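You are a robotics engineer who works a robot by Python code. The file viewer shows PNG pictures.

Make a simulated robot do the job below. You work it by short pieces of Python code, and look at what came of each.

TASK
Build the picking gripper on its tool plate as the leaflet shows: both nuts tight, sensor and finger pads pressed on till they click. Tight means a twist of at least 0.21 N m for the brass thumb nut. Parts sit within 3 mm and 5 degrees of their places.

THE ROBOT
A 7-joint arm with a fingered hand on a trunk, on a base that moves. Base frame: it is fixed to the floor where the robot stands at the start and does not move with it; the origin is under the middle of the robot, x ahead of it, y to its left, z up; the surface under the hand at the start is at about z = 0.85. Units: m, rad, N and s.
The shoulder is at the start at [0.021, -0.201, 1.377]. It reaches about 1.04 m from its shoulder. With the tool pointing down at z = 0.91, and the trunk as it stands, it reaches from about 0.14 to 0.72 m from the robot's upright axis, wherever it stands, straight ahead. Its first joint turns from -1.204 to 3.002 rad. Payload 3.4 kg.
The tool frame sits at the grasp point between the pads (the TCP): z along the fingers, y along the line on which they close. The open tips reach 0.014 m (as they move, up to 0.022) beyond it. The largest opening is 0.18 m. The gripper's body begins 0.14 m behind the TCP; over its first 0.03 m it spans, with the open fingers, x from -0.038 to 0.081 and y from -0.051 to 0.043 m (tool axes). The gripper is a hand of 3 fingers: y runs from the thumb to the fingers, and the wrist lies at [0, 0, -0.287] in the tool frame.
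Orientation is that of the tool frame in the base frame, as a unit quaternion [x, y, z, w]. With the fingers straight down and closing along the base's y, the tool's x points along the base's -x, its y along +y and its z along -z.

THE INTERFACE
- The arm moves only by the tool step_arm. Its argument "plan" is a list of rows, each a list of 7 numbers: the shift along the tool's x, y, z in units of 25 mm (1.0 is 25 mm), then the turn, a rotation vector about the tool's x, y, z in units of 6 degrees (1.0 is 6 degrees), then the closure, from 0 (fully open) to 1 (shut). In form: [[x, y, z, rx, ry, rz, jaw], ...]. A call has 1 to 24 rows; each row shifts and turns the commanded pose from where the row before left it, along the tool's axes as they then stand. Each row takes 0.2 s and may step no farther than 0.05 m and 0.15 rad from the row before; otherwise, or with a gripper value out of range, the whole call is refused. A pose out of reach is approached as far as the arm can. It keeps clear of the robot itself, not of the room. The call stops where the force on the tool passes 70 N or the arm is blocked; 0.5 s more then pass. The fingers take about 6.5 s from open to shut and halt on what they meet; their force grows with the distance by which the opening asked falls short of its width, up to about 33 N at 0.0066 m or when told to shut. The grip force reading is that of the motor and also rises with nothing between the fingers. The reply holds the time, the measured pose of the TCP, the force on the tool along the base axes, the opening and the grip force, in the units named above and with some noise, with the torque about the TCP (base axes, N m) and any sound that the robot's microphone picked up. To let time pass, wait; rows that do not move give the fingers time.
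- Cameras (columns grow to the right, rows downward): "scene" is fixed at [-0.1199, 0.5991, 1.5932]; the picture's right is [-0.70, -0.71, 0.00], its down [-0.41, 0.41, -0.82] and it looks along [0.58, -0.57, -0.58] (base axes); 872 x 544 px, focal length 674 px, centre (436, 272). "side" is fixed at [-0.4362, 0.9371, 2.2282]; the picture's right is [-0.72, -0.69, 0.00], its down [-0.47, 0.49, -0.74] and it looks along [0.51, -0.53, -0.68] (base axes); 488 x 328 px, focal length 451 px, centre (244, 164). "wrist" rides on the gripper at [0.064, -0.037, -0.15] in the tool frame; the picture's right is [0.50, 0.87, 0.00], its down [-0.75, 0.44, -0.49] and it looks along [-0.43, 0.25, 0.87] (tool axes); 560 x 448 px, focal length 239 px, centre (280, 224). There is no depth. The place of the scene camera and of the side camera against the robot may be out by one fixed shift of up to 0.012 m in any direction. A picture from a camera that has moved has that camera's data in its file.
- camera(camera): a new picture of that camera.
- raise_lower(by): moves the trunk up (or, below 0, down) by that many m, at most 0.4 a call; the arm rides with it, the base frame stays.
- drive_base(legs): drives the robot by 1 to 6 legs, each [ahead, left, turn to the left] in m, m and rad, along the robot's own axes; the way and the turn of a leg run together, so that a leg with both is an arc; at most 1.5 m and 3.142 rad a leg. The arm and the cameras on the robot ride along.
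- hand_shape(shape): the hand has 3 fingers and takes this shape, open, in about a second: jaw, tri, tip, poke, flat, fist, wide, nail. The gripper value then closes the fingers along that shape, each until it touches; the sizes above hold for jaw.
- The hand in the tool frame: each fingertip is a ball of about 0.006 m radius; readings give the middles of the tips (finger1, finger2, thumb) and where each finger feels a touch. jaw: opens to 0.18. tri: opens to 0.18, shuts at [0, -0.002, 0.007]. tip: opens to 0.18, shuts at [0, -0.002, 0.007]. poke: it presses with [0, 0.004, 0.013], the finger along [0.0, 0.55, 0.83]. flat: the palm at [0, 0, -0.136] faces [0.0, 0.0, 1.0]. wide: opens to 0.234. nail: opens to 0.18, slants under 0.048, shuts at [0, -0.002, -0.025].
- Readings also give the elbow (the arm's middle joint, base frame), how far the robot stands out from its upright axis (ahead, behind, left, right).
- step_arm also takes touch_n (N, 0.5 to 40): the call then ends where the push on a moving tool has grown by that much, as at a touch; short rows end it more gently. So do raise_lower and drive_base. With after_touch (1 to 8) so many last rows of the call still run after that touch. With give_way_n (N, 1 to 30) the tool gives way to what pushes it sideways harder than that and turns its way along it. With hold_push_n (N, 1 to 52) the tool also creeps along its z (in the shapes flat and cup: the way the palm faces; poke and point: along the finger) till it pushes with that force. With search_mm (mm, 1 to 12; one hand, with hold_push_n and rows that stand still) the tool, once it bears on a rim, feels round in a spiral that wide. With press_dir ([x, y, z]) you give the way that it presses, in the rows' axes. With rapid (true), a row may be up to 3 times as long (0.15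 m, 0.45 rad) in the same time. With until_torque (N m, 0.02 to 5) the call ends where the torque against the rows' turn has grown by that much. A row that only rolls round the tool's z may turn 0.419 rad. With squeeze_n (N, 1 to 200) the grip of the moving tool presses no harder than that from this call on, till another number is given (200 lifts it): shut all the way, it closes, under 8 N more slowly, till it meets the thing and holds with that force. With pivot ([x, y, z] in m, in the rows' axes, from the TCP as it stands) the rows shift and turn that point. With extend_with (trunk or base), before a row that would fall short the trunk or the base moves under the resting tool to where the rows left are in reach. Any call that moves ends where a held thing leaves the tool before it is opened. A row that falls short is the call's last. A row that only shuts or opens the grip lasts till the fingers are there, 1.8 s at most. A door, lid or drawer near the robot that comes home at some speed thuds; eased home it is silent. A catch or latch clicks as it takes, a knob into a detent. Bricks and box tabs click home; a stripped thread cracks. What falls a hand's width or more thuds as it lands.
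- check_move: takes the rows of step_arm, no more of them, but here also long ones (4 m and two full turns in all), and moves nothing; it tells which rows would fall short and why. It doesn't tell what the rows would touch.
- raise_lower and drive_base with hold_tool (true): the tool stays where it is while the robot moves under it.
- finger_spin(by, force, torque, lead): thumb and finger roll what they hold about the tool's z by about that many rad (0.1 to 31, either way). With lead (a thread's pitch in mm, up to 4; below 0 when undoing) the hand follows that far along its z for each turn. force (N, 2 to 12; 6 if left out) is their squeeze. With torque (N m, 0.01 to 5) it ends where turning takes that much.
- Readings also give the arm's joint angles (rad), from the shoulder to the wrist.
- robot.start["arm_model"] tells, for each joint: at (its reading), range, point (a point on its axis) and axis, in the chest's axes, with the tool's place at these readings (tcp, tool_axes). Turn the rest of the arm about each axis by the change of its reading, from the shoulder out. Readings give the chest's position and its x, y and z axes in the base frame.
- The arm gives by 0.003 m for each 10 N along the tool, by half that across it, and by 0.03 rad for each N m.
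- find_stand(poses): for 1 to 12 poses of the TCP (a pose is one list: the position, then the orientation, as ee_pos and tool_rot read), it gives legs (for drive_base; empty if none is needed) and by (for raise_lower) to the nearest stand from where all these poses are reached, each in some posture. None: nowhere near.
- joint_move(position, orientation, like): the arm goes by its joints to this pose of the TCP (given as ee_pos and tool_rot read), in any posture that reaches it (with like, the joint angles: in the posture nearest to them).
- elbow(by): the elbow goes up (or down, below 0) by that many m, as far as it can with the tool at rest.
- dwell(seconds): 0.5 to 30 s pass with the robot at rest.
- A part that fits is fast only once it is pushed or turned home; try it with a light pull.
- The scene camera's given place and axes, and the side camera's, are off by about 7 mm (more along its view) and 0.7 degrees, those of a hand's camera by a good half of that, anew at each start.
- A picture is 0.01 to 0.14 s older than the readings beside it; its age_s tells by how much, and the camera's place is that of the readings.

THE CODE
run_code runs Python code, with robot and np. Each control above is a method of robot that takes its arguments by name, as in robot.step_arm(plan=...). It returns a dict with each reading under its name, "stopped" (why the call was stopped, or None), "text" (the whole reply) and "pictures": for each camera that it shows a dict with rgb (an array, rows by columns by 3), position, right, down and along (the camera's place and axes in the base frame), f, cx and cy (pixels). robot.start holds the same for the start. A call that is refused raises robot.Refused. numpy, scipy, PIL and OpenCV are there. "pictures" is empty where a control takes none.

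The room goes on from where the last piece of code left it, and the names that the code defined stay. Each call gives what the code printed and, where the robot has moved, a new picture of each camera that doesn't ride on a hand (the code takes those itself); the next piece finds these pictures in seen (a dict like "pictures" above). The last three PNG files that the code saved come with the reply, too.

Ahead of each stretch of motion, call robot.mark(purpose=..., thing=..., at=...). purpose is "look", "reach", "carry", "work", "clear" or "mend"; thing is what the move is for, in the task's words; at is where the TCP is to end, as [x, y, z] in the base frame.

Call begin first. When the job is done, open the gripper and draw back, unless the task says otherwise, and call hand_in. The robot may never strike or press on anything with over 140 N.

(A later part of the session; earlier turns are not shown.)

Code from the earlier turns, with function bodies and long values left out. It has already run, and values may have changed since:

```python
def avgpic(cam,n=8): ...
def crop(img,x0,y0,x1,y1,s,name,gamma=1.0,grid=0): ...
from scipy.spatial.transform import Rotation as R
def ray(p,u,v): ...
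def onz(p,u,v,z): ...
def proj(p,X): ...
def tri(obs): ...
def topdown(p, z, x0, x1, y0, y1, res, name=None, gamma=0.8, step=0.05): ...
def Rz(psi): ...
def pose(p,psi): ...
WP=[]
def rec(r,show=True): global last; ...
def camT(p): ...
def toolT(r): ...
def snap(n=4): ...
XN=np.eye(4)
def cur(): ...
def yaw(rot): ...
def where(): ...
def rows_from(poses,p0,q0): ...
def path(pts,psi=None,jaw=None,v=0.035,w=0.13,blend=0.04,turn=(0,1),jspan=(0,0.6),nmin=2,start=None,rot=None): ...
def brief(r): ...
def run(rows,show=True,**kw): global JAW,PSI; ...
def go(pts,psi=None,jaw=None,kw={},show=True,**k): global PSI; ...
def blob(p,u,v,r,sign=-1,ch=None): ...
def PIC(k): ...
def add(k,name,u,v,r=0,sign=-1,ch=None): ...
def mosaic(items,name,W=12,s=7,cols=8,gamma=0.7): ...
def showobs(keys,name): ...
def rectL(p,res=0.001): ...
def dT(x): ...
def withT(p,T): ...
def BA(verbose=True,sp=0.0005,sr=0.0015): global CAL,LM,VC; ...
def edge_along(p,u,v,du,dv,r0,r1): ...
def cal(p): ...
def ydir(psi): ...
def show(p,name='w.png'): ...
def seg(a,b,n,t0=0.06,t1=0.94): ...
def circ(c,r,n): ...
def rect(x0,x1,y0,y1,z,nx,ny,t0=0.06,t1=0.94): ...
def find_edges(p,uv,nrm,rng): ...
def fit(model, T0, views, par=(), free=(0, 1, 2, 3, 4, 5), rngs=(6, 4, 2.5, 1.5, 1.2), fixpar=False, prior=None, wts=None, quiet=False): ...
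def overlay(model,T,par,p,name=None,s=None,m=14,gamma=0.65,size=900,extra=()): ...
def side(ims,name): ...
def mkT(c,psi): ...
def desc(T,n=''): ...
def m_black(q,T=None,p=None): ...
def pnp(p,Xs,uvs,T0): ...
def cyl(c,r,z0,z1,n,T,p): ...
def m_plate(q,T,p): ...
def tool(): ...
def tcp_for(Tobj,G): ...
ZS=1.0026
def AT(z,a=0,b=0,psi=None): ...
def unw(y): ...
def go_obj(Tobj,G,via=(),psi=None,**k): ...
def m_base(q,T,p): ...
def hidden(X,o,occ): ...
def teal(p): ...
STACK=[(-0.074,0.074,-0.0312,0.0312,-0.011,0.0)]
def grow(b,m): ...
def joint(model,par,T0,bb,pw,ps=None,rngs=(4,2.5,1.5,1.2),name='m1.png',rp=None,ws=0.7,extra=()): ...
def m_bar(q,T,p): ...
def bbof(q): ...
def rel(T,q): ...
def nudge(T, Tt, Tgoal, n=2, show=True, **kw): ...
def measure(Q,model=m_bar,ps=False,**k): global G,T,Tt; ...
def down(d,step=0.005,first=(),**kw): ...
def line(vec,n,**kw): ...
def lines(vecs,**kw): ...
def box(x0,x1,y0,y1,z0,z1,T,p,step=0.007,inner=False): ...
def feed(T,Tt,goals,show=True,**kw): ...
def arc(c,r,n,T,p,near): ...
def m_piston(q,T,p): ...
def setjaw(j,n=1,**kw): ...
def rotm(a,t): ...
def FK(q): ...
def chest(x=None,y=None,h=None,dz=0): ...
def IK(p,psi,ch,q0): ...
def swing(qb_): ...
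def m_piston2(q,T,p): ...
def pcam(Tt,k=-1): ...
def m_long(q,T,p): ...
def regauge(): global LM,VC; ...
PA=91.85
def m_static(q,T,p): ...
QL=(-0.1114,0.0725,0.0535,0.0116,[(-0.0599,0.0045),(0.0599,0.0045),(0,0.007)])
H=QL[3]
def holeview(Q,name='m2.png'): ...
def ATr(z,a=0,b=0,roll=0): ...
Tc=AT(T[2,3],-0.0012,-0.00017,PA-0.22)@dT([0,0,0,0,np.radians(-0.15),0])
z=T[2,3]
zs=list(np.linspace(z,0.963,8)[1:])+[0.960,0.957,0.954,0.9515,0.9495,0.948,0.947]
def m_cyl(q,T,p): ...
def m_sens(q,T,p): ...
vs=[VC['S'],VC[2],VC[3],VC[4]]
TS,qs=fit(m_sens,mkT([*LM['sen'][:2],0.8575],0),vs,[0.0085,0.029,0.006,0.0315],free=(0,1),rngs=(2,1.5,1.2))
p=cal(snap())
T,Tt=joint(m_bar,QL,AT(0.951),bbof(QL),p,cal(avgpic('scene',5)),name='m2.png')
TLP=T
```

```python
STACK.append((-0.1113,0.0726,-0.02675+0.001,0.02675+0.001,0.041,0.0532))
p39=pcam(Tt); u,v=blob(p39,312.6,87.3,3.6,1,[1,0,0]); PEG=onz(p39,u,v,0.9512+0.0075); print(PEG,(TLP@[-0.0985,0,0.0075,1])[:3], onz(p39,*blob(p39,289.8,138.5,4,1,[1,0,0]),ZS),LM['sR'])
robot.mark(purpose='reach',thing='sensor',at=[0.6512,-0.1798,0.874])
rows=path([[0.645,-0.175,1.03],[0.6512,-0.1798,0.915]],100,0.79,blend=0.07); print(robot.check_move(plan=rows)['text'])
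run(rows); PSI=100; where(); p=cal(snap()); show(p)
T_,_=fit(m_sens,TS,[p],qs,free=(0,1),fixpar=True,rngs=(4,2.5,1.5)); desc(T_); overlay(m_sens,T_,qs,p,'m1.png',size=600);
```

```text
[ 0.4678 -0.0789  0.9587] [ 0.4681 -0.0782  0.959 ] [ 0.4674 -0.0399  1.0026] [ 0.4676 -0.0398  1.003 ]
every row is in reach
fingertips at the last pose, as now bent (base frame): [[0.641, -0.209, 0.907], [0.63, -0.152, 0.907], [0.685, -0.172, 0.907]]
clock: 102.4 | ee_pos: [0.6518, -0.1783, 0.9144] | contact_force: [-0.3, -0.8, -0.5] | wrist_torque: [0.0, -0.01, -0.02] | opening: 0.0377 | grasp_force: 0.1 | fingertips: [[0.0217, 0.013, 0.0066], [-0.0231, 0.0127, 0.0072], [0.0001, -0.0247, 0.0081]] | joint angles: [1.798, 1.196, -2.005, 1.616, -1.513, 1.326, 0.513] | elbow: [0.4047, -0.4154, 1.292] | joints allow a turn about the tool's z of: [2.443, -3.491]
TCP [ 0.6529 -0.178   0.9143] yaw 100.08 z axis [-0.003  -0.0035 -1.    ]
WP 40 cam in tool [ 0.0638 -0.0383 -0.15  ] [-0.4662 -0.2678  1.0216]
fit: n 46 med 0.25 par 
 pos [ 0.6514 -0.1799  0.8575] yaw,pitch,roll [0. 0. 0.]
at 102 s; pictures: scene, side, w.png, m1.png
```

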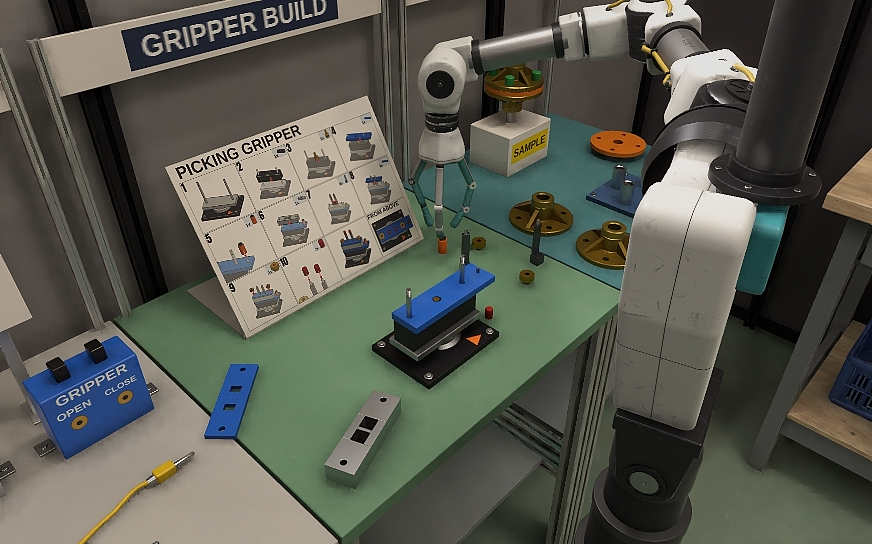

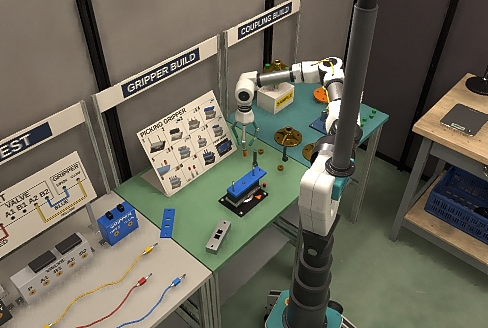

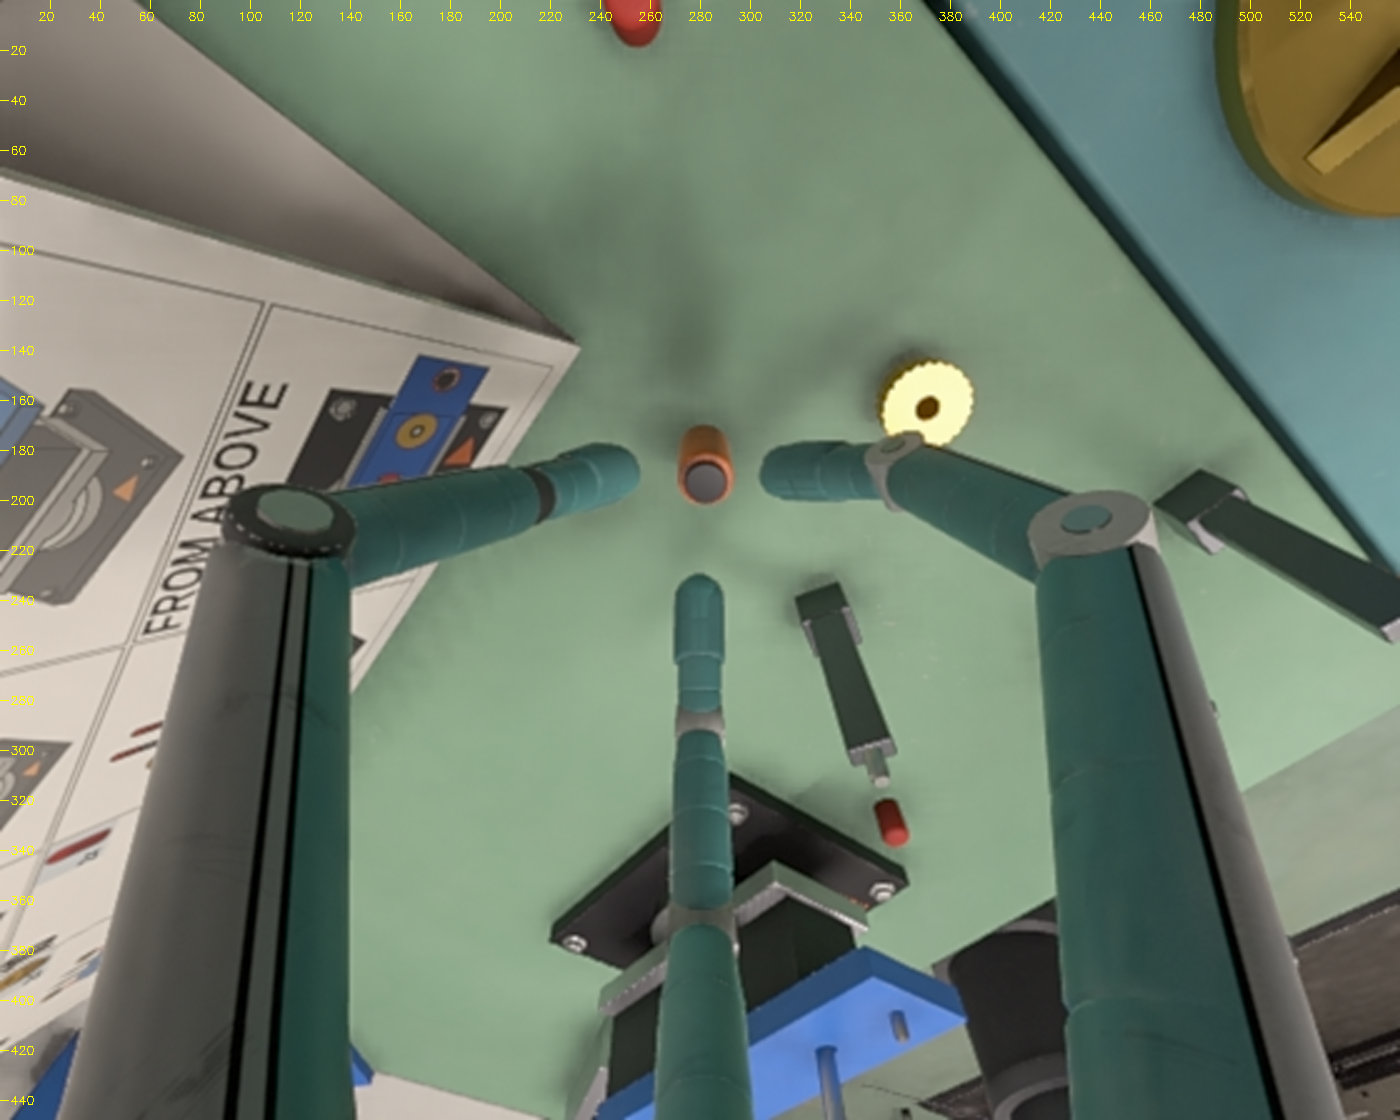

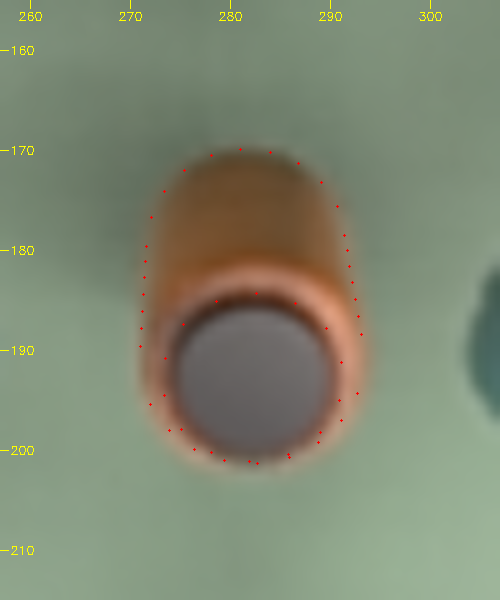

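```python
c=T_[:3,3].copy()
go([[c[0],c[1],0.895],[c[0],c[1],0.875]],100,0.83,v=0.014,blend=0.008); p=cal(snap())
T_,_=fit(m_sens,T_,[p],qs,free=(0,1),fixpar=True,rngs=(4,2.5,1.5)); off=(np.linalg.inv(tool())@T_@[0,0,0.016,1])[:3]; print(off)
if np.hypot(*off[:2])<0.0025:
    setjaw(1.0,2,squeeze_n=22); where(); p=cal(snap())
    T_,_=fit(m_sens,T_,[p],qs,free=(0,1),fixpar=True,rngs=(3,2,1.5)); print((np.linalg.inv(tool())@T_@[0,0,0.016,1])[:3])
S1=cal(avgpic('scene',5)); side([overlay(m_sens,T_,qs,p,size=700,m=30),overlay(m_sens,T_,qs,S1,size=700,m=25)],'m1.png')
```

```text
clock: 103.9 | ee_pos: [0.649, -0.1786, 0.8745] | contact_force: [-0.5, 0.0, -0.8] | wrist_torque: [-0.01, -0.03, 0.0] | opening: 0.0319 | grasp_force: 0.0 | fingertips: [[0.0188, 0.01, 0.0074], [-0.0193, 0.0111, 0.0075], [0.0004, -0.0217, 0.0069]] | joint angles: [1.723, 1.183, -2.016, 1.599, -1.536, 1.248, 0.515] | elbow: [0.407, -0.4127, 1.2786] | joints allow a turn about the tool's z of: [2.443, -3.491]
TCP [ 0.6499 -0.1794  0.8752] yaw 100.01 z axis [-0.0032 -0.0018 -1.    ]
WP 41 cam in tool [ 0.0651 -0.0374 -0.1507] [-0.4642 -0.2709  1.0219]
fit: n 46 med 0.48 par 
[ 0.0005 -0.0011  0.0016]
clock: 105.4 | ee_pos: [0.6489, -0.1785, 0.8744] | contact_force: [-0.4, -0.1, -0.1] | mean force: [-0.04, 0.02, -0.1] | wrist_torque: [-0.02, -0.02, 0.01] | opening: 0.0167 | grasp_force: 22.7 | fingertips: [[0.0113, 0.0083, 0.0066], [-0.01, 0.0059, 0.0071], [0.0001, -0.0106, 0.0047]] | touch: [[0.0078, 0.0053, 0.0069], [-0.0067, 0.0052, 0.0068], [-0.0006, -0.0078, 0.0063]] | joint angles: [1.723, 1.183, -2.016, 1.599, -1.536, 1.248, 0.515] | elbow: [0.407, -0.4127, 1.2786] | joints allow a turn about the tool's z of: [2.443, -3.491]
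TCP [ 0.6498 -0.1793  0.8751] yaw 100.00 z axis [-0.0031 -0.0015 -1.    ]
WP 42 cam in tool [ 0.0652 -0.0374 -0.1507] [-0.4642 -0.2713  1.022 ]
fit: n 34 med 0.51 par 
[0.0007 0.0001 0.0016]
at 105 s; pictures: scene, side, m1.png
```

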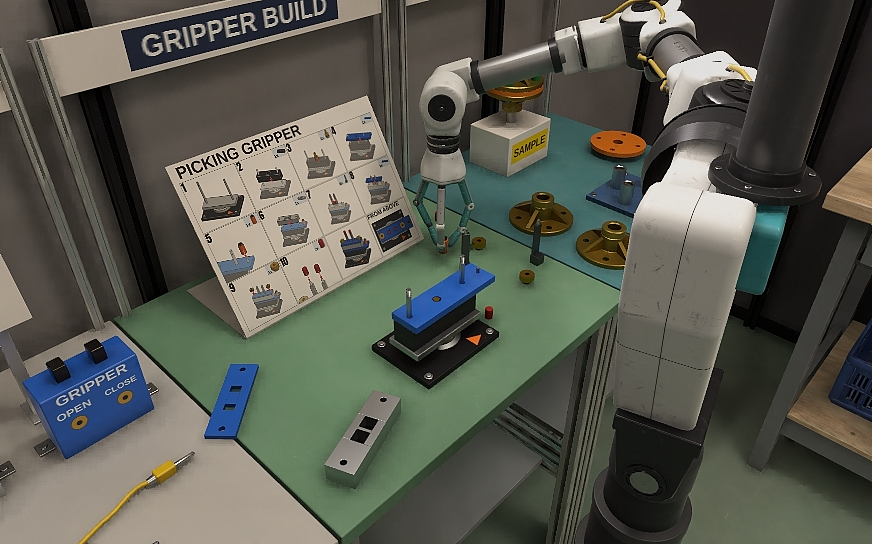

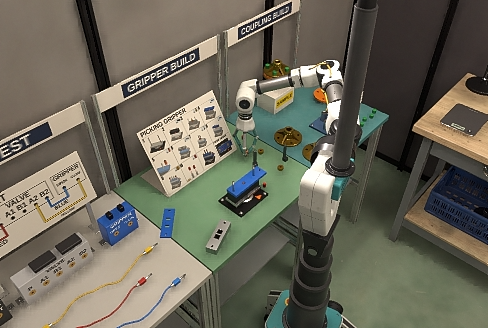

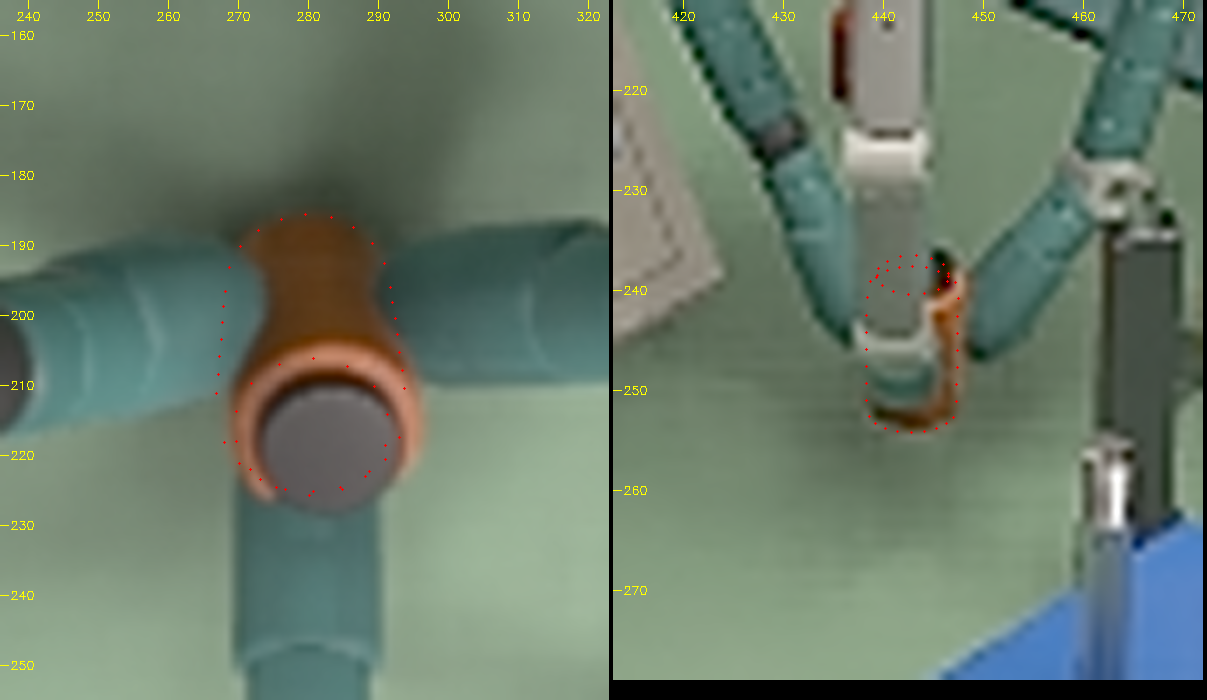

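```python
def m_sens2(q,T,p):
    r,H,rl,Hl=q; M=cyl([0,0],r,0.001,0.005,3,T,p)+cyl([0,0],r,H-0.007,H-0.001,4,T,p)+arc([0,0,0.0006],r-0.0002,11,T,p,True)+arc([0,0,Hl],rl,11,T,p,False)
    if p['f']<300: M+=arc([0,0,H],r-0.0003,11,T,p,True)+arc([0,0,H+0.0003],rl,11,T,p,True)
    else: M+=cyl([0,0],r,0.007,H-0.009,5,T,p)
    return M
Tq,qs2=fit(m_sens2,TS,[cal(WP[41]),VC['S']],[0.0088,0.029,0.007,0.0318],free=(0,1),rngs=(2,1.5,1.2),wts=[1,0.3]); desc(Tq)
p=cal(WP[42]); T0=Tq.copy(); bot=onz(p,280.2,196.5,0.858); top=onz(p,283,219,0.8575+qs2[3]); ax=(top-bot)/np.linalg.norm(top-bot); print(bot,top,ax)
T0[:3,3]=bot; T0[:3,:3]=R.from_rotvec(np.cross([0,0,1],ax)).as_matrix()
T_,_=fit(m_sens2,T0,[p],qs2,free=(0,1,2,3,4),fixpar=True,rngs=(2,1.5,1.2),prior=[.003,.003,.0004,.1,.1]); desc(T_)
side([overlay(m_sens2,Tq,qs2,cal(WP[41]),size=500),overlay(m_sens2,T_,qs2,p,size=500)],'m2.png')
G=np.linalg.inv(tool())@T_
def upright_goal(c,psi,G):
    # pose of a round thing, upright at c, with the tool near yaw psi
    Ro=Rz(psi).as_matrix()@G[:3,:3]; a=Ro[:,2]; w=np.cross(a,[0,0,1]); w*=np.arcsin(np.linalg.norm(w))/max(np.linalg.norm(w),1e-9)
    To=np.eye(4); To[:3,:3]=R.from_rotvec(w).as_matrix()@Ro; To[:3,3]=c; return To
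PEG=np.array([0.468,-0.0787,0.9587])
robot.mark(purpose='carry',thing='sensor',at=[0.468,-0.0787,0.975])
Tg=upright_goal(PEG+[0,0,0.007],116,G); t,q=tcp_for(Tg,G)
go([[0.647,-0.178,1.02],t+[0.005,-0.005,0.035],t],unw(yaw(q)),rot=q,v=0.03,blend=[0.05,0.03],turn=(0.2,0.9))
def measure_round(model,q,bb,name='m1.png',rp=[.002,.002,.0005,.03,.03,.001],rngs=(3,2,1.5,1.2),extra=()):
    global T,Tt,G
    p=cal(snap()); T,Tt=joint(model,q,tool()@G,bb,p,cal(avgpic('scene',6)),rp=rp,name=name,rngs=rngs,extra=extra); Gn=np.linalg.inv(Tt)@T; desc(np.linalg.inv(G)@Gn,'shift in hand'); G=Gn; desc(T)
measure_round(m_sens2,qs2,[-.009,.009,-.009,.009,0,.032],extra=[PEG]); print('off',T[:3,3]-PEG)
```

```text
fit: n 104 med 0.11 par [0.0087 0.0305 0.0067 0.034 ]
 pos [ 0.6514 -0.1802  0.8575] yaw,pitch,roll [0. 0. 0.]
[ 0.6499 -0.1804  0.858 ] [ 0.6481 -0.1805  0.8915] [-0.0522 -0.0028  0.9986]
fit: n 56 med 0.16 par 
 pos [ 0.6512 -0.1819  0.862 ] yaw,pitch,roll [-0.   -2.97  0.36]
clock: 108.8 | ee_pos: [0.4668, -0.0761, 0.977] | contact_force: [-0.7, 0.3, -0.6] | wrist_torque: [0.01, 0.0, 0.0] | opening: 0.017 | grasp_force: 22.1 | fingertips: [[0.0105, 0.0071, 0.0075], [-0.01, 0.0064, 0.0065], [0.0001, -0.0106, 0.0047]] | touch: [[0.0078, 0.0055, 0.006], [-0.0068, 0.0047, 0.0066], [-0.0006, -0.0084, 0.0072]] | joint angles: [1.904, 1.175, -1.948, 2.182, -1.485, 1.468, 0.813] | elbow: [0.4043, -0.4116, 1.3133] | joints allow a turn about the tool's z of: [2.094, -3.665]
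TCP [ 0.4675 -0.0775  0.9779] yaw 115.97 z axis [-0.0515 -0.0189 -0.9985]
WP 43 cam in tool [ 0.0652 -0.0368 -0.1511] [-0.4634 -0.2677  1.0208]
edges [74, 39, 18] tool corr [-0.0013  0.0011  0.0001 -0.0005 -0.001   0.0021]
shift in hand pos [ 0.0006  0.0001 -0.0002] yaw,pitch,roll [-0.   -0.61  0.66]
 pos [ 0.4679 -0.0788  0.9647] yaw,pitch,roll [15.84 -0.59  0.92]
off [-0.0001 -0.0001  0.006 ]
at 109 s; pictures: scene, side, m2.png, m1.png
```

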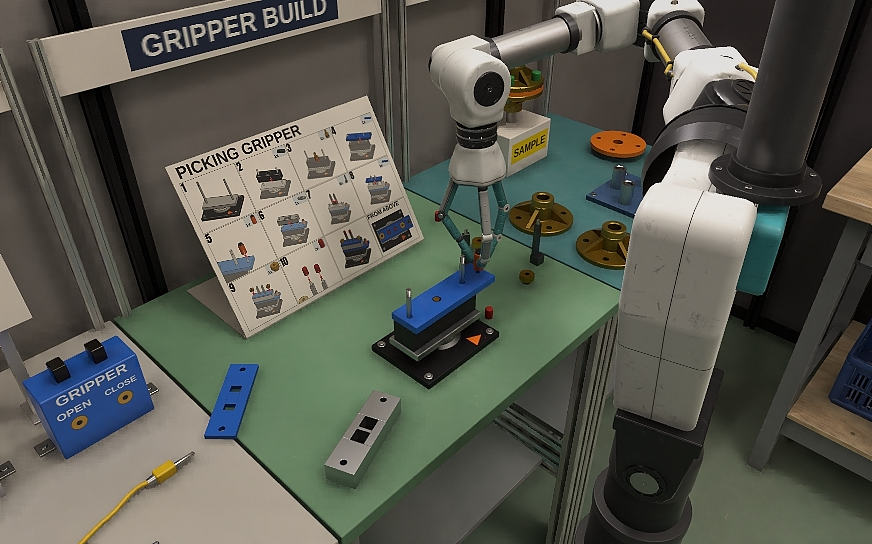

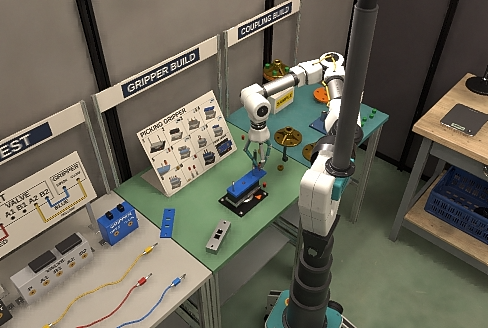

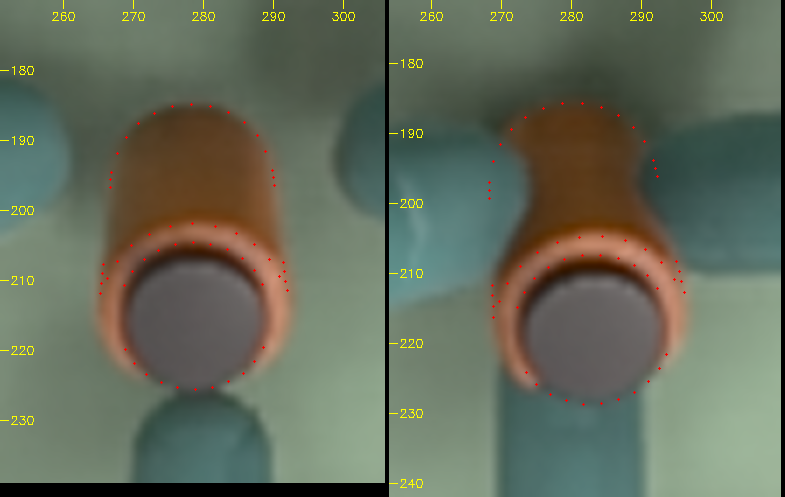

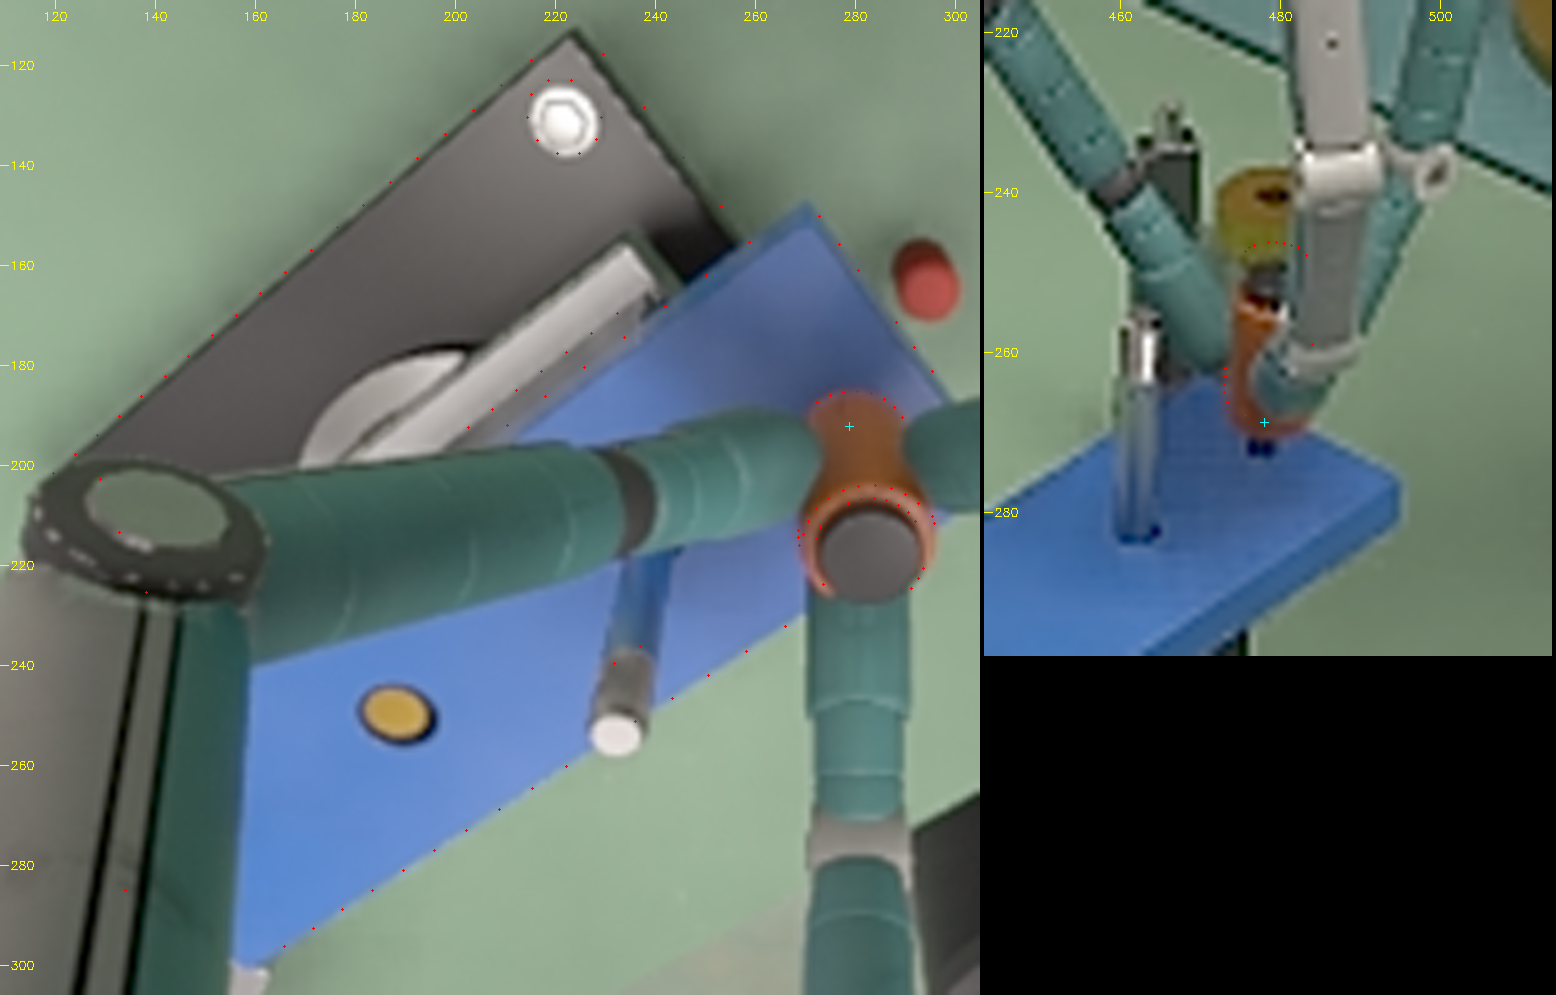

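```python
def toolof(p): return camT(p)@np.linalg.inv(XN)
T_,_=fit(m_sens2,T0,[cal(WP[42])],qs2,free=(0,1,3,4),fixpar=True,rngs=(2,1.5,1.2)); desc(T_)
G=np.linalg.inv(toolof(WP[42]))@T_
S1=cal(avgpic('scene',8))
T,Tt=joint(m_sens2,qs2,tool()@G,[-.009,.009,-.009,.009,0,.032],cal(WP[43]),None,rp=[.002,.002,.00005,.03,.03,.001],name=None); desc(T); print('off',T[:3,3]-PEG)
p=pcam(Tt); print('stud',onz(p,*blob(p,232,254,4.5,1,[1,0,0]),ZS),'rod',onz(p,188.5,250,0.9512),TLP[:3,3])
side([overlay(m_sens2,T,qs2,p,size=600,extra=[PEG]),overlay(m_sens2,T,qs2,S1,size=600,m=10,extra=[PEG,PEG-[0,0,.0075]])],'m1.png'); G=np.linalg.inv(Tt)@T
```

```text
fit: n 53 med 0.20 par 
 pos [ 0.6505 -0.1807  0.858 ] yaw,pitch,roll [-0.   -3.79 -0.05]
edges [76, 41] tool corr [-0.0013  0.0011  0.0001 -0.0006 -0.0009  0.0021]
 pos [ 0.4666 -0.0781  0.9609] yaw,pitch,roll [15.85 -1.12  0.42]
off [-0.0014  0.0006  0.0022]
stud [ 0.4668 -0.0392  1.0026] rod [0.4652 0.0202 0.9512] [0.4648 0.0203 0.9512]
at 109 s; pictures: m1.png
```

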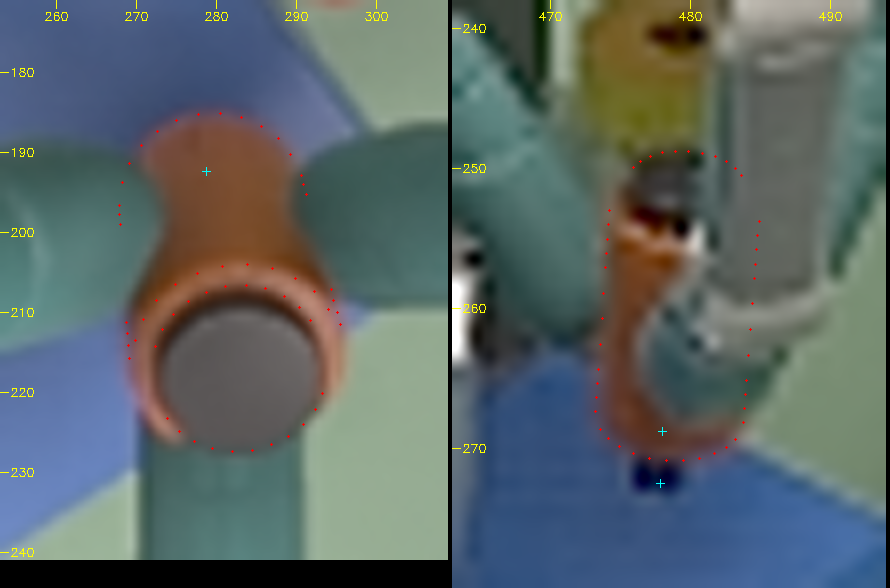

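```python
def upright(T,c):
    a=T[:3,2]; To=np.eye(4); To[:3,:3]=R.from_rotvec(np.cross(a,[0,0,1])).as_matrix()@T[:3,:3]; To[:3,3]=c; return To
c=PEG+[-0.0002,0.0003,0]
feed(T,Tt,[upright(T,c+[0,0,d]) for d in (0.002,0.0015,0.0005,-0.0005,-0.0015,-0.0025,-0.0035,-0.0045,-0.0055,-0.0065,-0.0075)],touch_n=3)
measure_round(m_sens2,qs2,[-.009,.009,-.009,.009,0,.032],extra=[PEG],rp=[.002,.002,.0001,.03,.03,.001]); print('off',T[:3,3]-PEG)
```

```text
clock: 111.3 | ee_pos: [0.4682, -0.0754, 0.9698] | contact_force: [0.7, -0.6, 0.4] | wrist_torque: [0.02, -0.03, 0.0] | opening: 0.0168 | grasp_force: 22.2 | fingertips: [[0.0107, 0.008, 0.0059], [-0.01, 0.0064, 0.0065], [0.0001, -0.0111, 0.0056]] | touch: [[0.0084, 0.006, 0.0057], [-0.0068, 0.0048, 0.007], [-0.0002, -0.0073, 0.006]] | joint angles: [1.883, 1.159, -1.955, 2.162, -1.492, 1.463, 0.808] | elbow: [0.4119, -0.4082, 1.3113] | joints allow a turn about the tool's z of: [2.094, -3.665]
WP 44 cam in tool [ 0.0657 -0.0363 -0.148 ] [-0.4647 -0.2696  1.0252]
edges [78, 40, 30] tool corr [-0.0005  0.0005 -0.0015  0.0002 -0.0001  0.0001]
shift in hand pos [-0.0004 -0.0004  0.    ] yaw,pitch,roll [-0.01  0.89 -1.19]
 pos [ 0.468  -0.0788  0.9524] yaw,pitch,roll [15.8   0.71 -1.26]
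off [-0.     -0.0001 -0.0063]
at 111 s; pictures: scene, side, m1.png
```

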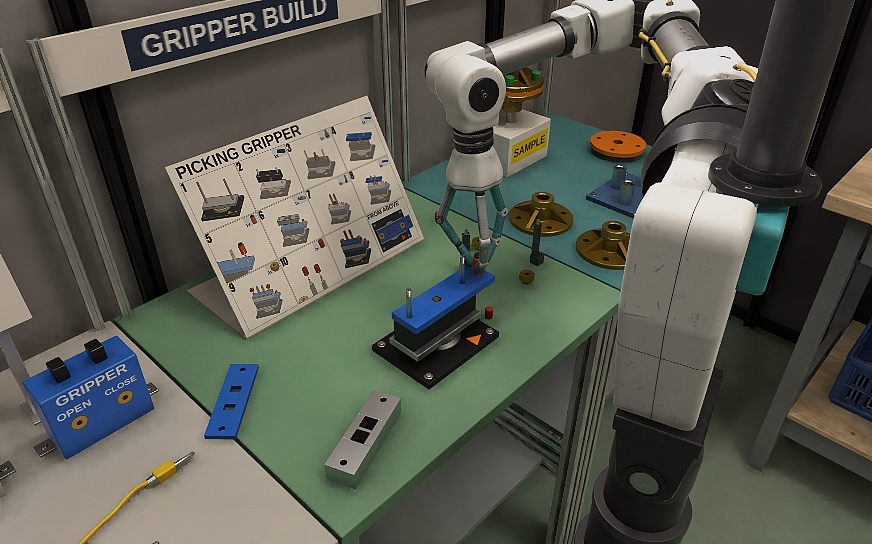

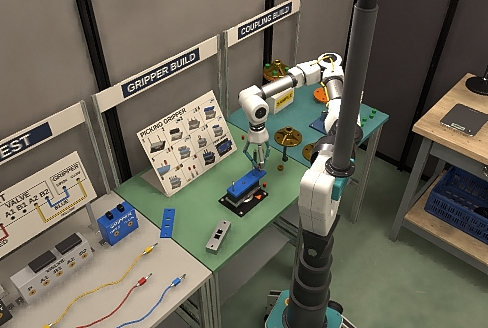

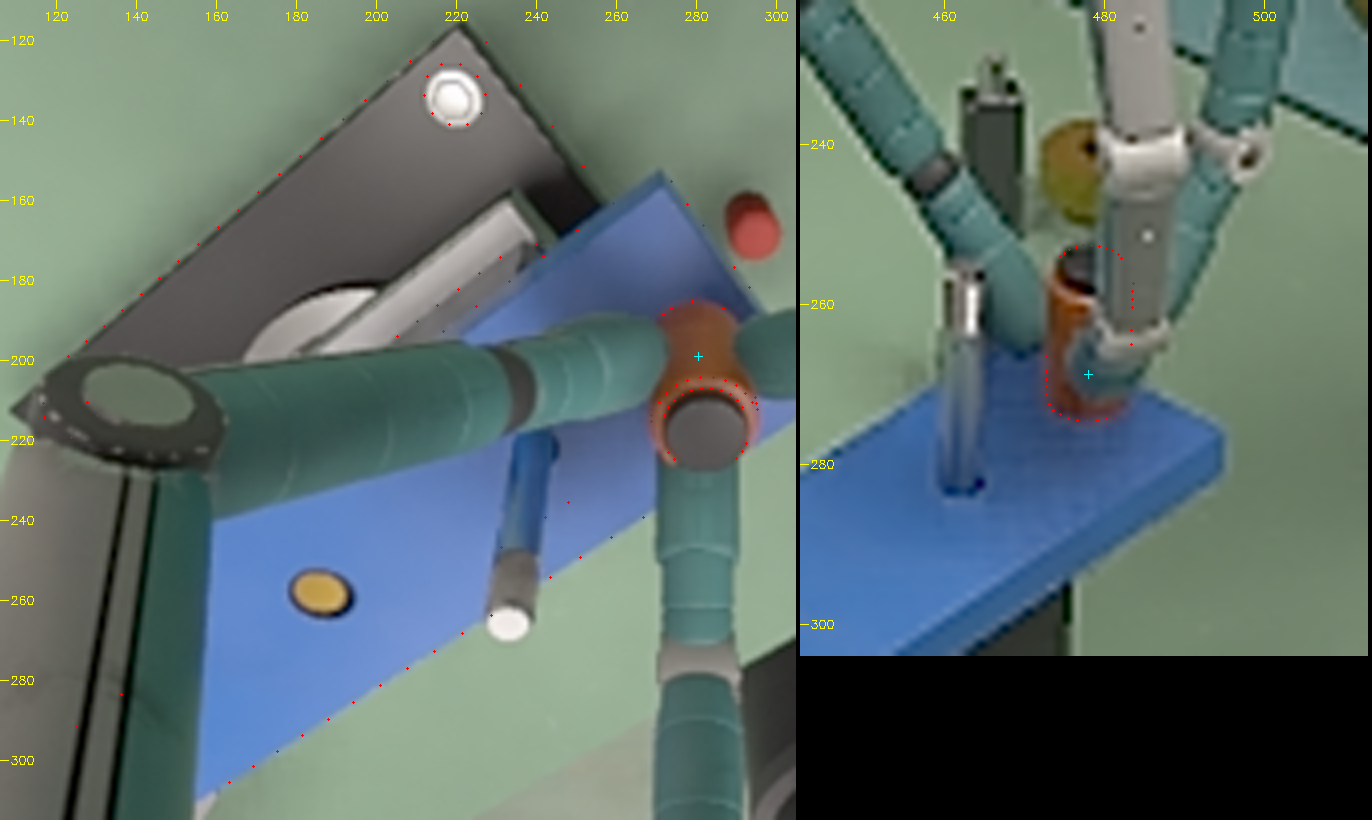

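```python
robot.mark(purpose='work',thing='sensor',at=[0.468,-0.0775,0.966])
down(0.005,0.001,touch_n=14)
S1=cal(avgpic('scene',5)); crop(S1['rgb'],380,230,520,370,8,'m1.png',0.7,20);
```

```text
clock: 112.7 | ee_pos: [0.4699, -0.0777, 0.9659] | contact_force: [0.6, -0.9, 7.9] | wrist_torque: [0.02, 0.02, -0.04] | opening: 0.0167 | grasp_force: 22.0 | fingertips: [[0.0108, 0.008, 0.006], [-0.01, 0.0064, 0.0065], [0.0001, -0.0111, 0.0056]] | touch: [[0.0082, 0.0056, 0.005], [-0.0072, 0.0049, 0.0059], [0.0007, -0.0076, 0.0058]] | joint angles: [1.878, 1.161, -1.955, 2.161, -1.497, 1.459, 0.808] | elbow: [0.4111, -0.4072, 1.3129] | joints allow a turn about the tool's z of: [2.094, -3.665] | heard: snap
at 113 s; pictures: scene, side, m1.png
```

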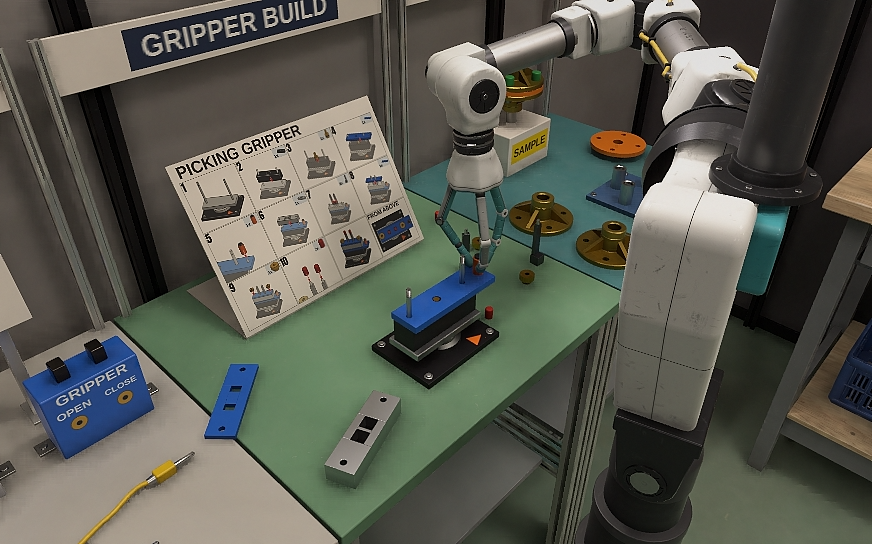

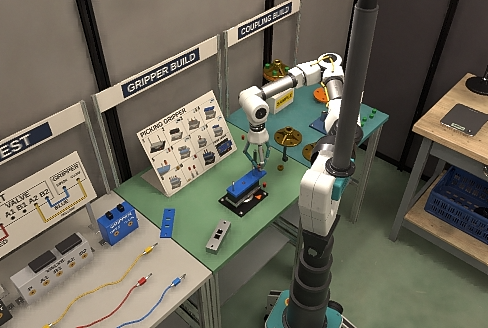

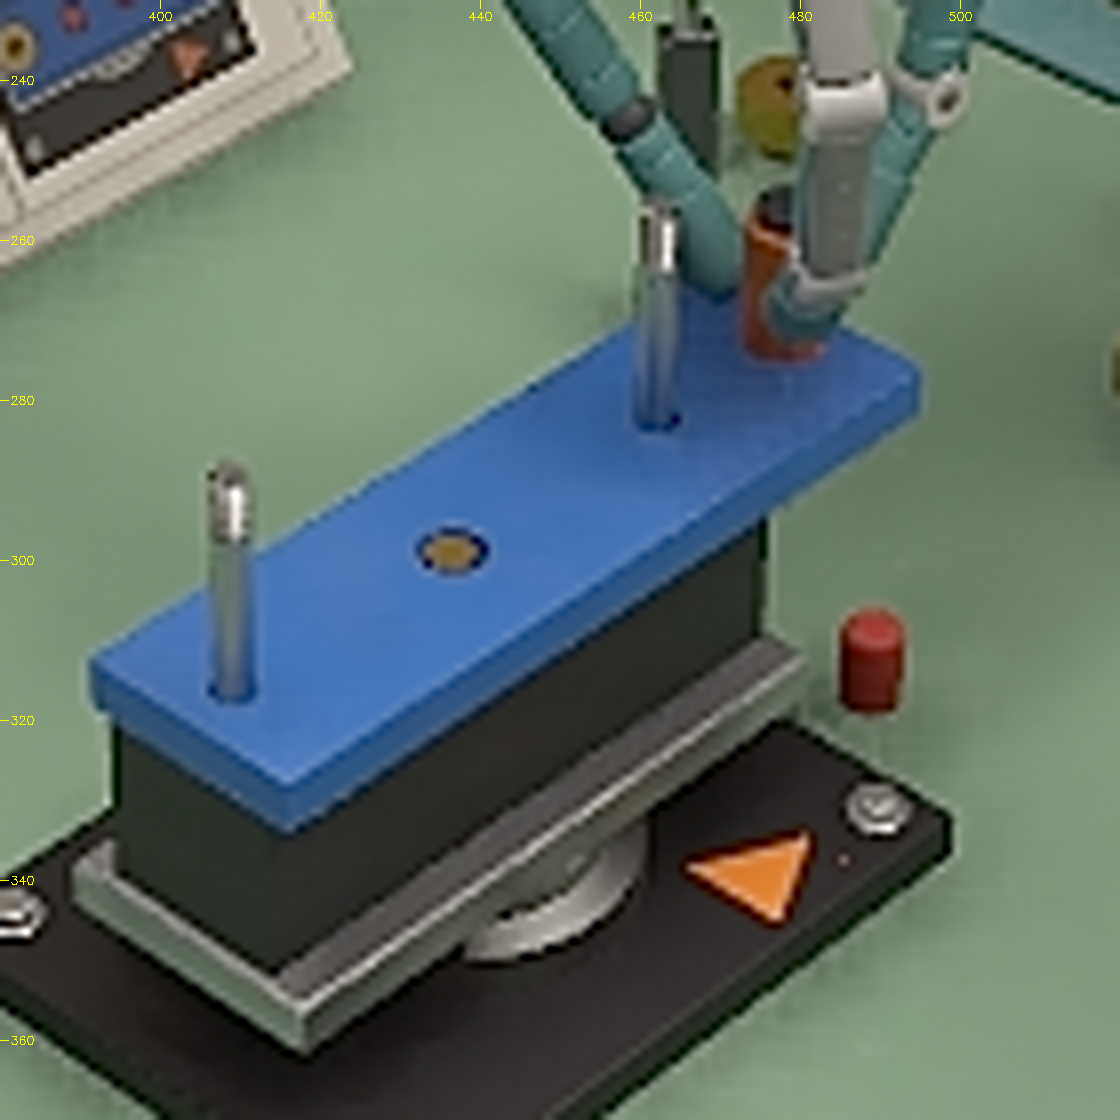

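```python
lines([[0,0,0.002],[0,0,0.0015],[0,0,0.001],[0,0,0],[0,0,0],[0,0,0]]); where()
S2=cal(avgpic('scene',5)); side([crop(S['rgb'],450,240,505,305,12,None,0.7,10) for S in (S1,S2)],'m1.png')
def m_grey(q,T,p):
    L,W,H,c,a,b=q; return m_bar((-L/2,L/2,W,H,[(-0.0599,0.0045),(0.0599,0.0045),(-c,a,b),(c,a,b)]),T,p)
d=LM['gB']-LM['gA']; vs=[VC['S'],VC[18],VC[27],VC[19],VC[6]]
TG_,qg=fit(m_grey,mkT((LM['gA']+LM['gB'])/2,np.degrees(np.arctan2(d[1],d[0]))),vs,[0.144,0.0436,0.029,0.0125,0.02,0.02],free=(0,1,2,5),rngs=(2,1.5,1.2)); desc(TG_)
side([overlay(m_grey,TG_,qg,p,size=600,m=8) for p in vs[:3]],'m2.png')
```

```text
clock: 113.9 | ee_pos: [0.4691, -0.0774, 0.967] | contact_force: [-0.1, -1.1, -2.0] | mean force: [-0.02, -0.54, -0.98] | wrist_torque: [0.03, -0.06, -0.04] | opening: 0.0168 | grasp_force: 21.9 | fingertips: [[0.0111, 0.007, 0.0062], [-0.01, 0.0064, 0.0065], [0.0, -0.0114, 0.0059]] | touch: [[0.0085, 0.005, 0.0057], [-0.0077, 0.0053, 0.0061], [-0.0012, -0.0079, 0.0059]] | joint angles: [1.878, 1.161, -1.953, 2.162, -1.496, 1.461, 0.81] | elbow: [0.4111, -0.4072, 1.3129] | joints allow a turn about the tool's z of: [2.094, -3.665]
TCP [ 0.4681 -0.0777  0.9675] yaw 115.88 z axis [-0.0656 -0.0303 -0.9974]
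fit: n 654 med 0.20 par [0.145  0.0439 0.0296 0.0126 0.0202 0.02  ]
 pos [0.3859 0.2376 0.8864] yaw,pitch,roll [113.34   0.     0.  ]
at 114 s; pictures: scene, side, m1.png, m2.png
```

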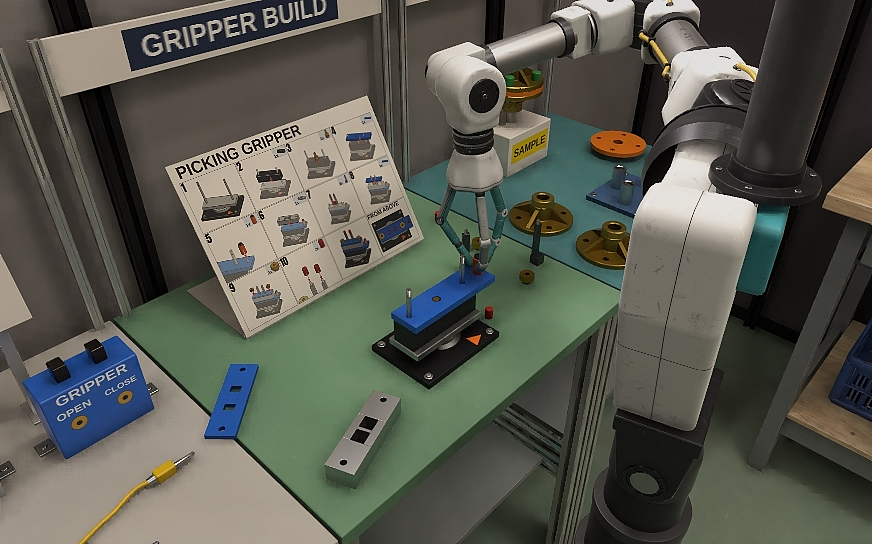

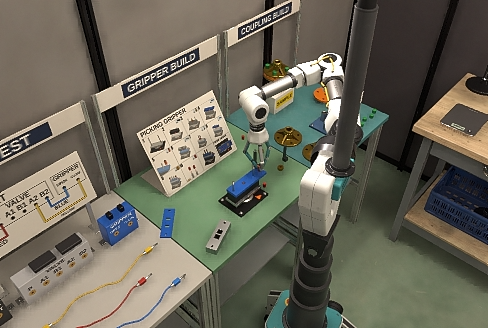

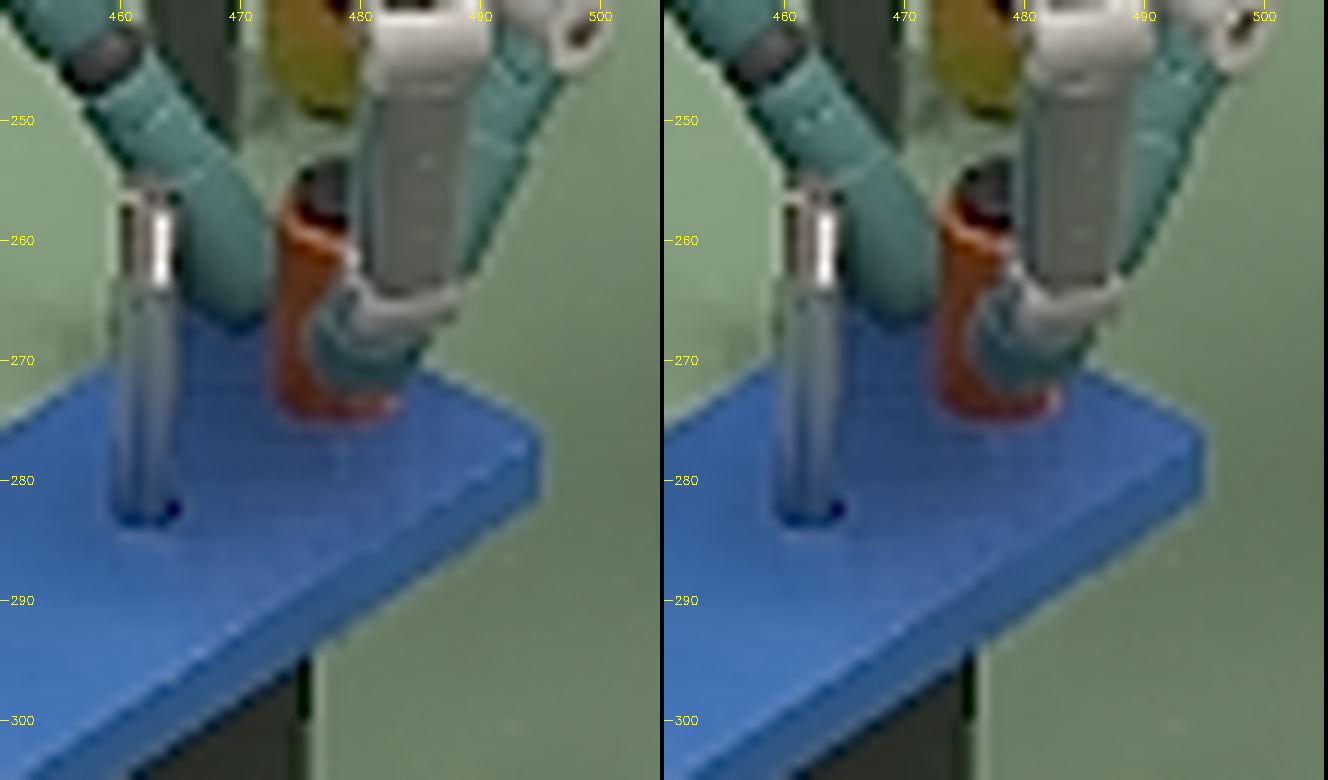

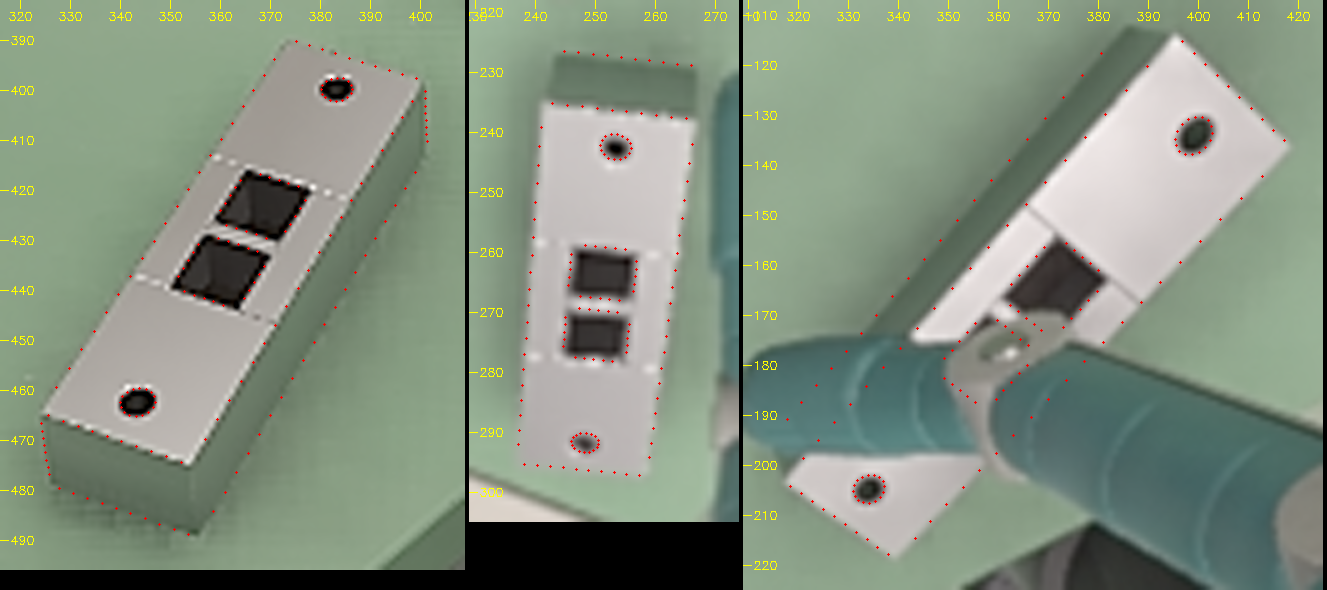

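```python
robot.mark(purpose='clear',thing='sensor',at=[0.47,-0.078,1.04])
setjaw(0.82,show=False)
psi=113.3; g=TG_[:3,3]+0.012*ydir(psi); g[2]=0.877
robot.mark(purpose='reach',thing='grey guide block',at=g.tolist())
p0,_=cur()
rows=path([[p0[0]+0.001,p0[1],1.05],[g[0],g[1]-0.01,1.04],g+[0,0,0.04]],psi,0.55,blend=[0.035,0.08],jspan=(0.15,1),turn=(0.1,0.8)); print(len(rows),robot.check_move(plan=rows)['text'])
run(rows); PSI=psi; where(); p=cal(snap())
T_,_=fit(m_grey,TG_,[p],qg,free=(0,1,5),fixpar=True,rngs=(4,2,1.5,1.2)); desc(T_); overlay(m_grey,T_,qg,p,'m1.png',m=40)
S1=cal(avgpic('scene',5)); crop(S1['rgb'],380,230,520,370,7,'m2.png',0.7,20);
```

```text
16 every row is in reach
fingertips at the last pose, as now bent (base frame): [[0.373, 0.211, 0.909], [0.358, 0.246, 0.909], [0.397, 0.242, 0.909]]
clock: 119.2 | ee_pos: [0.3756, 0.2347, 0.9173] | contact_force: [-0.3, 0.4, 0.8] | wrist_torque: [0.01, -0.01, -0.01] | opening: 0.0808 | grasp_force: 0.1 | fingertips: [[0.0398, 0.0237, 0.0068], [-0.0412, 0.0227, 0.0065], [0.0002, -0.0463, 0.0071]] | joint angles: [1.773, 0.19, -1.929, 1.871, -1.491, 1.216, 1.515] | elbow: [0.5217, -0.0647, 1.3282] | joints allow a turn about the tool's z of: [1.92, -4.363]
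TCP [0.3768 0.2336 0.9169] yaw 113.42 z axis [-0.0023 -0.0024 -1.    ]
WP 45 cam in tool [ 0.0657 -0.038  -0.1494] [-0.4687 -0.2689  1.0232]
fit: n 128 med 0.22 par 
 pos [0.3861 0.2377 0.8864] yaw,pitch,roll [113.35   0.     0.  ]
at 119 s; pictures: scene, side, m1.png, m2.png
```

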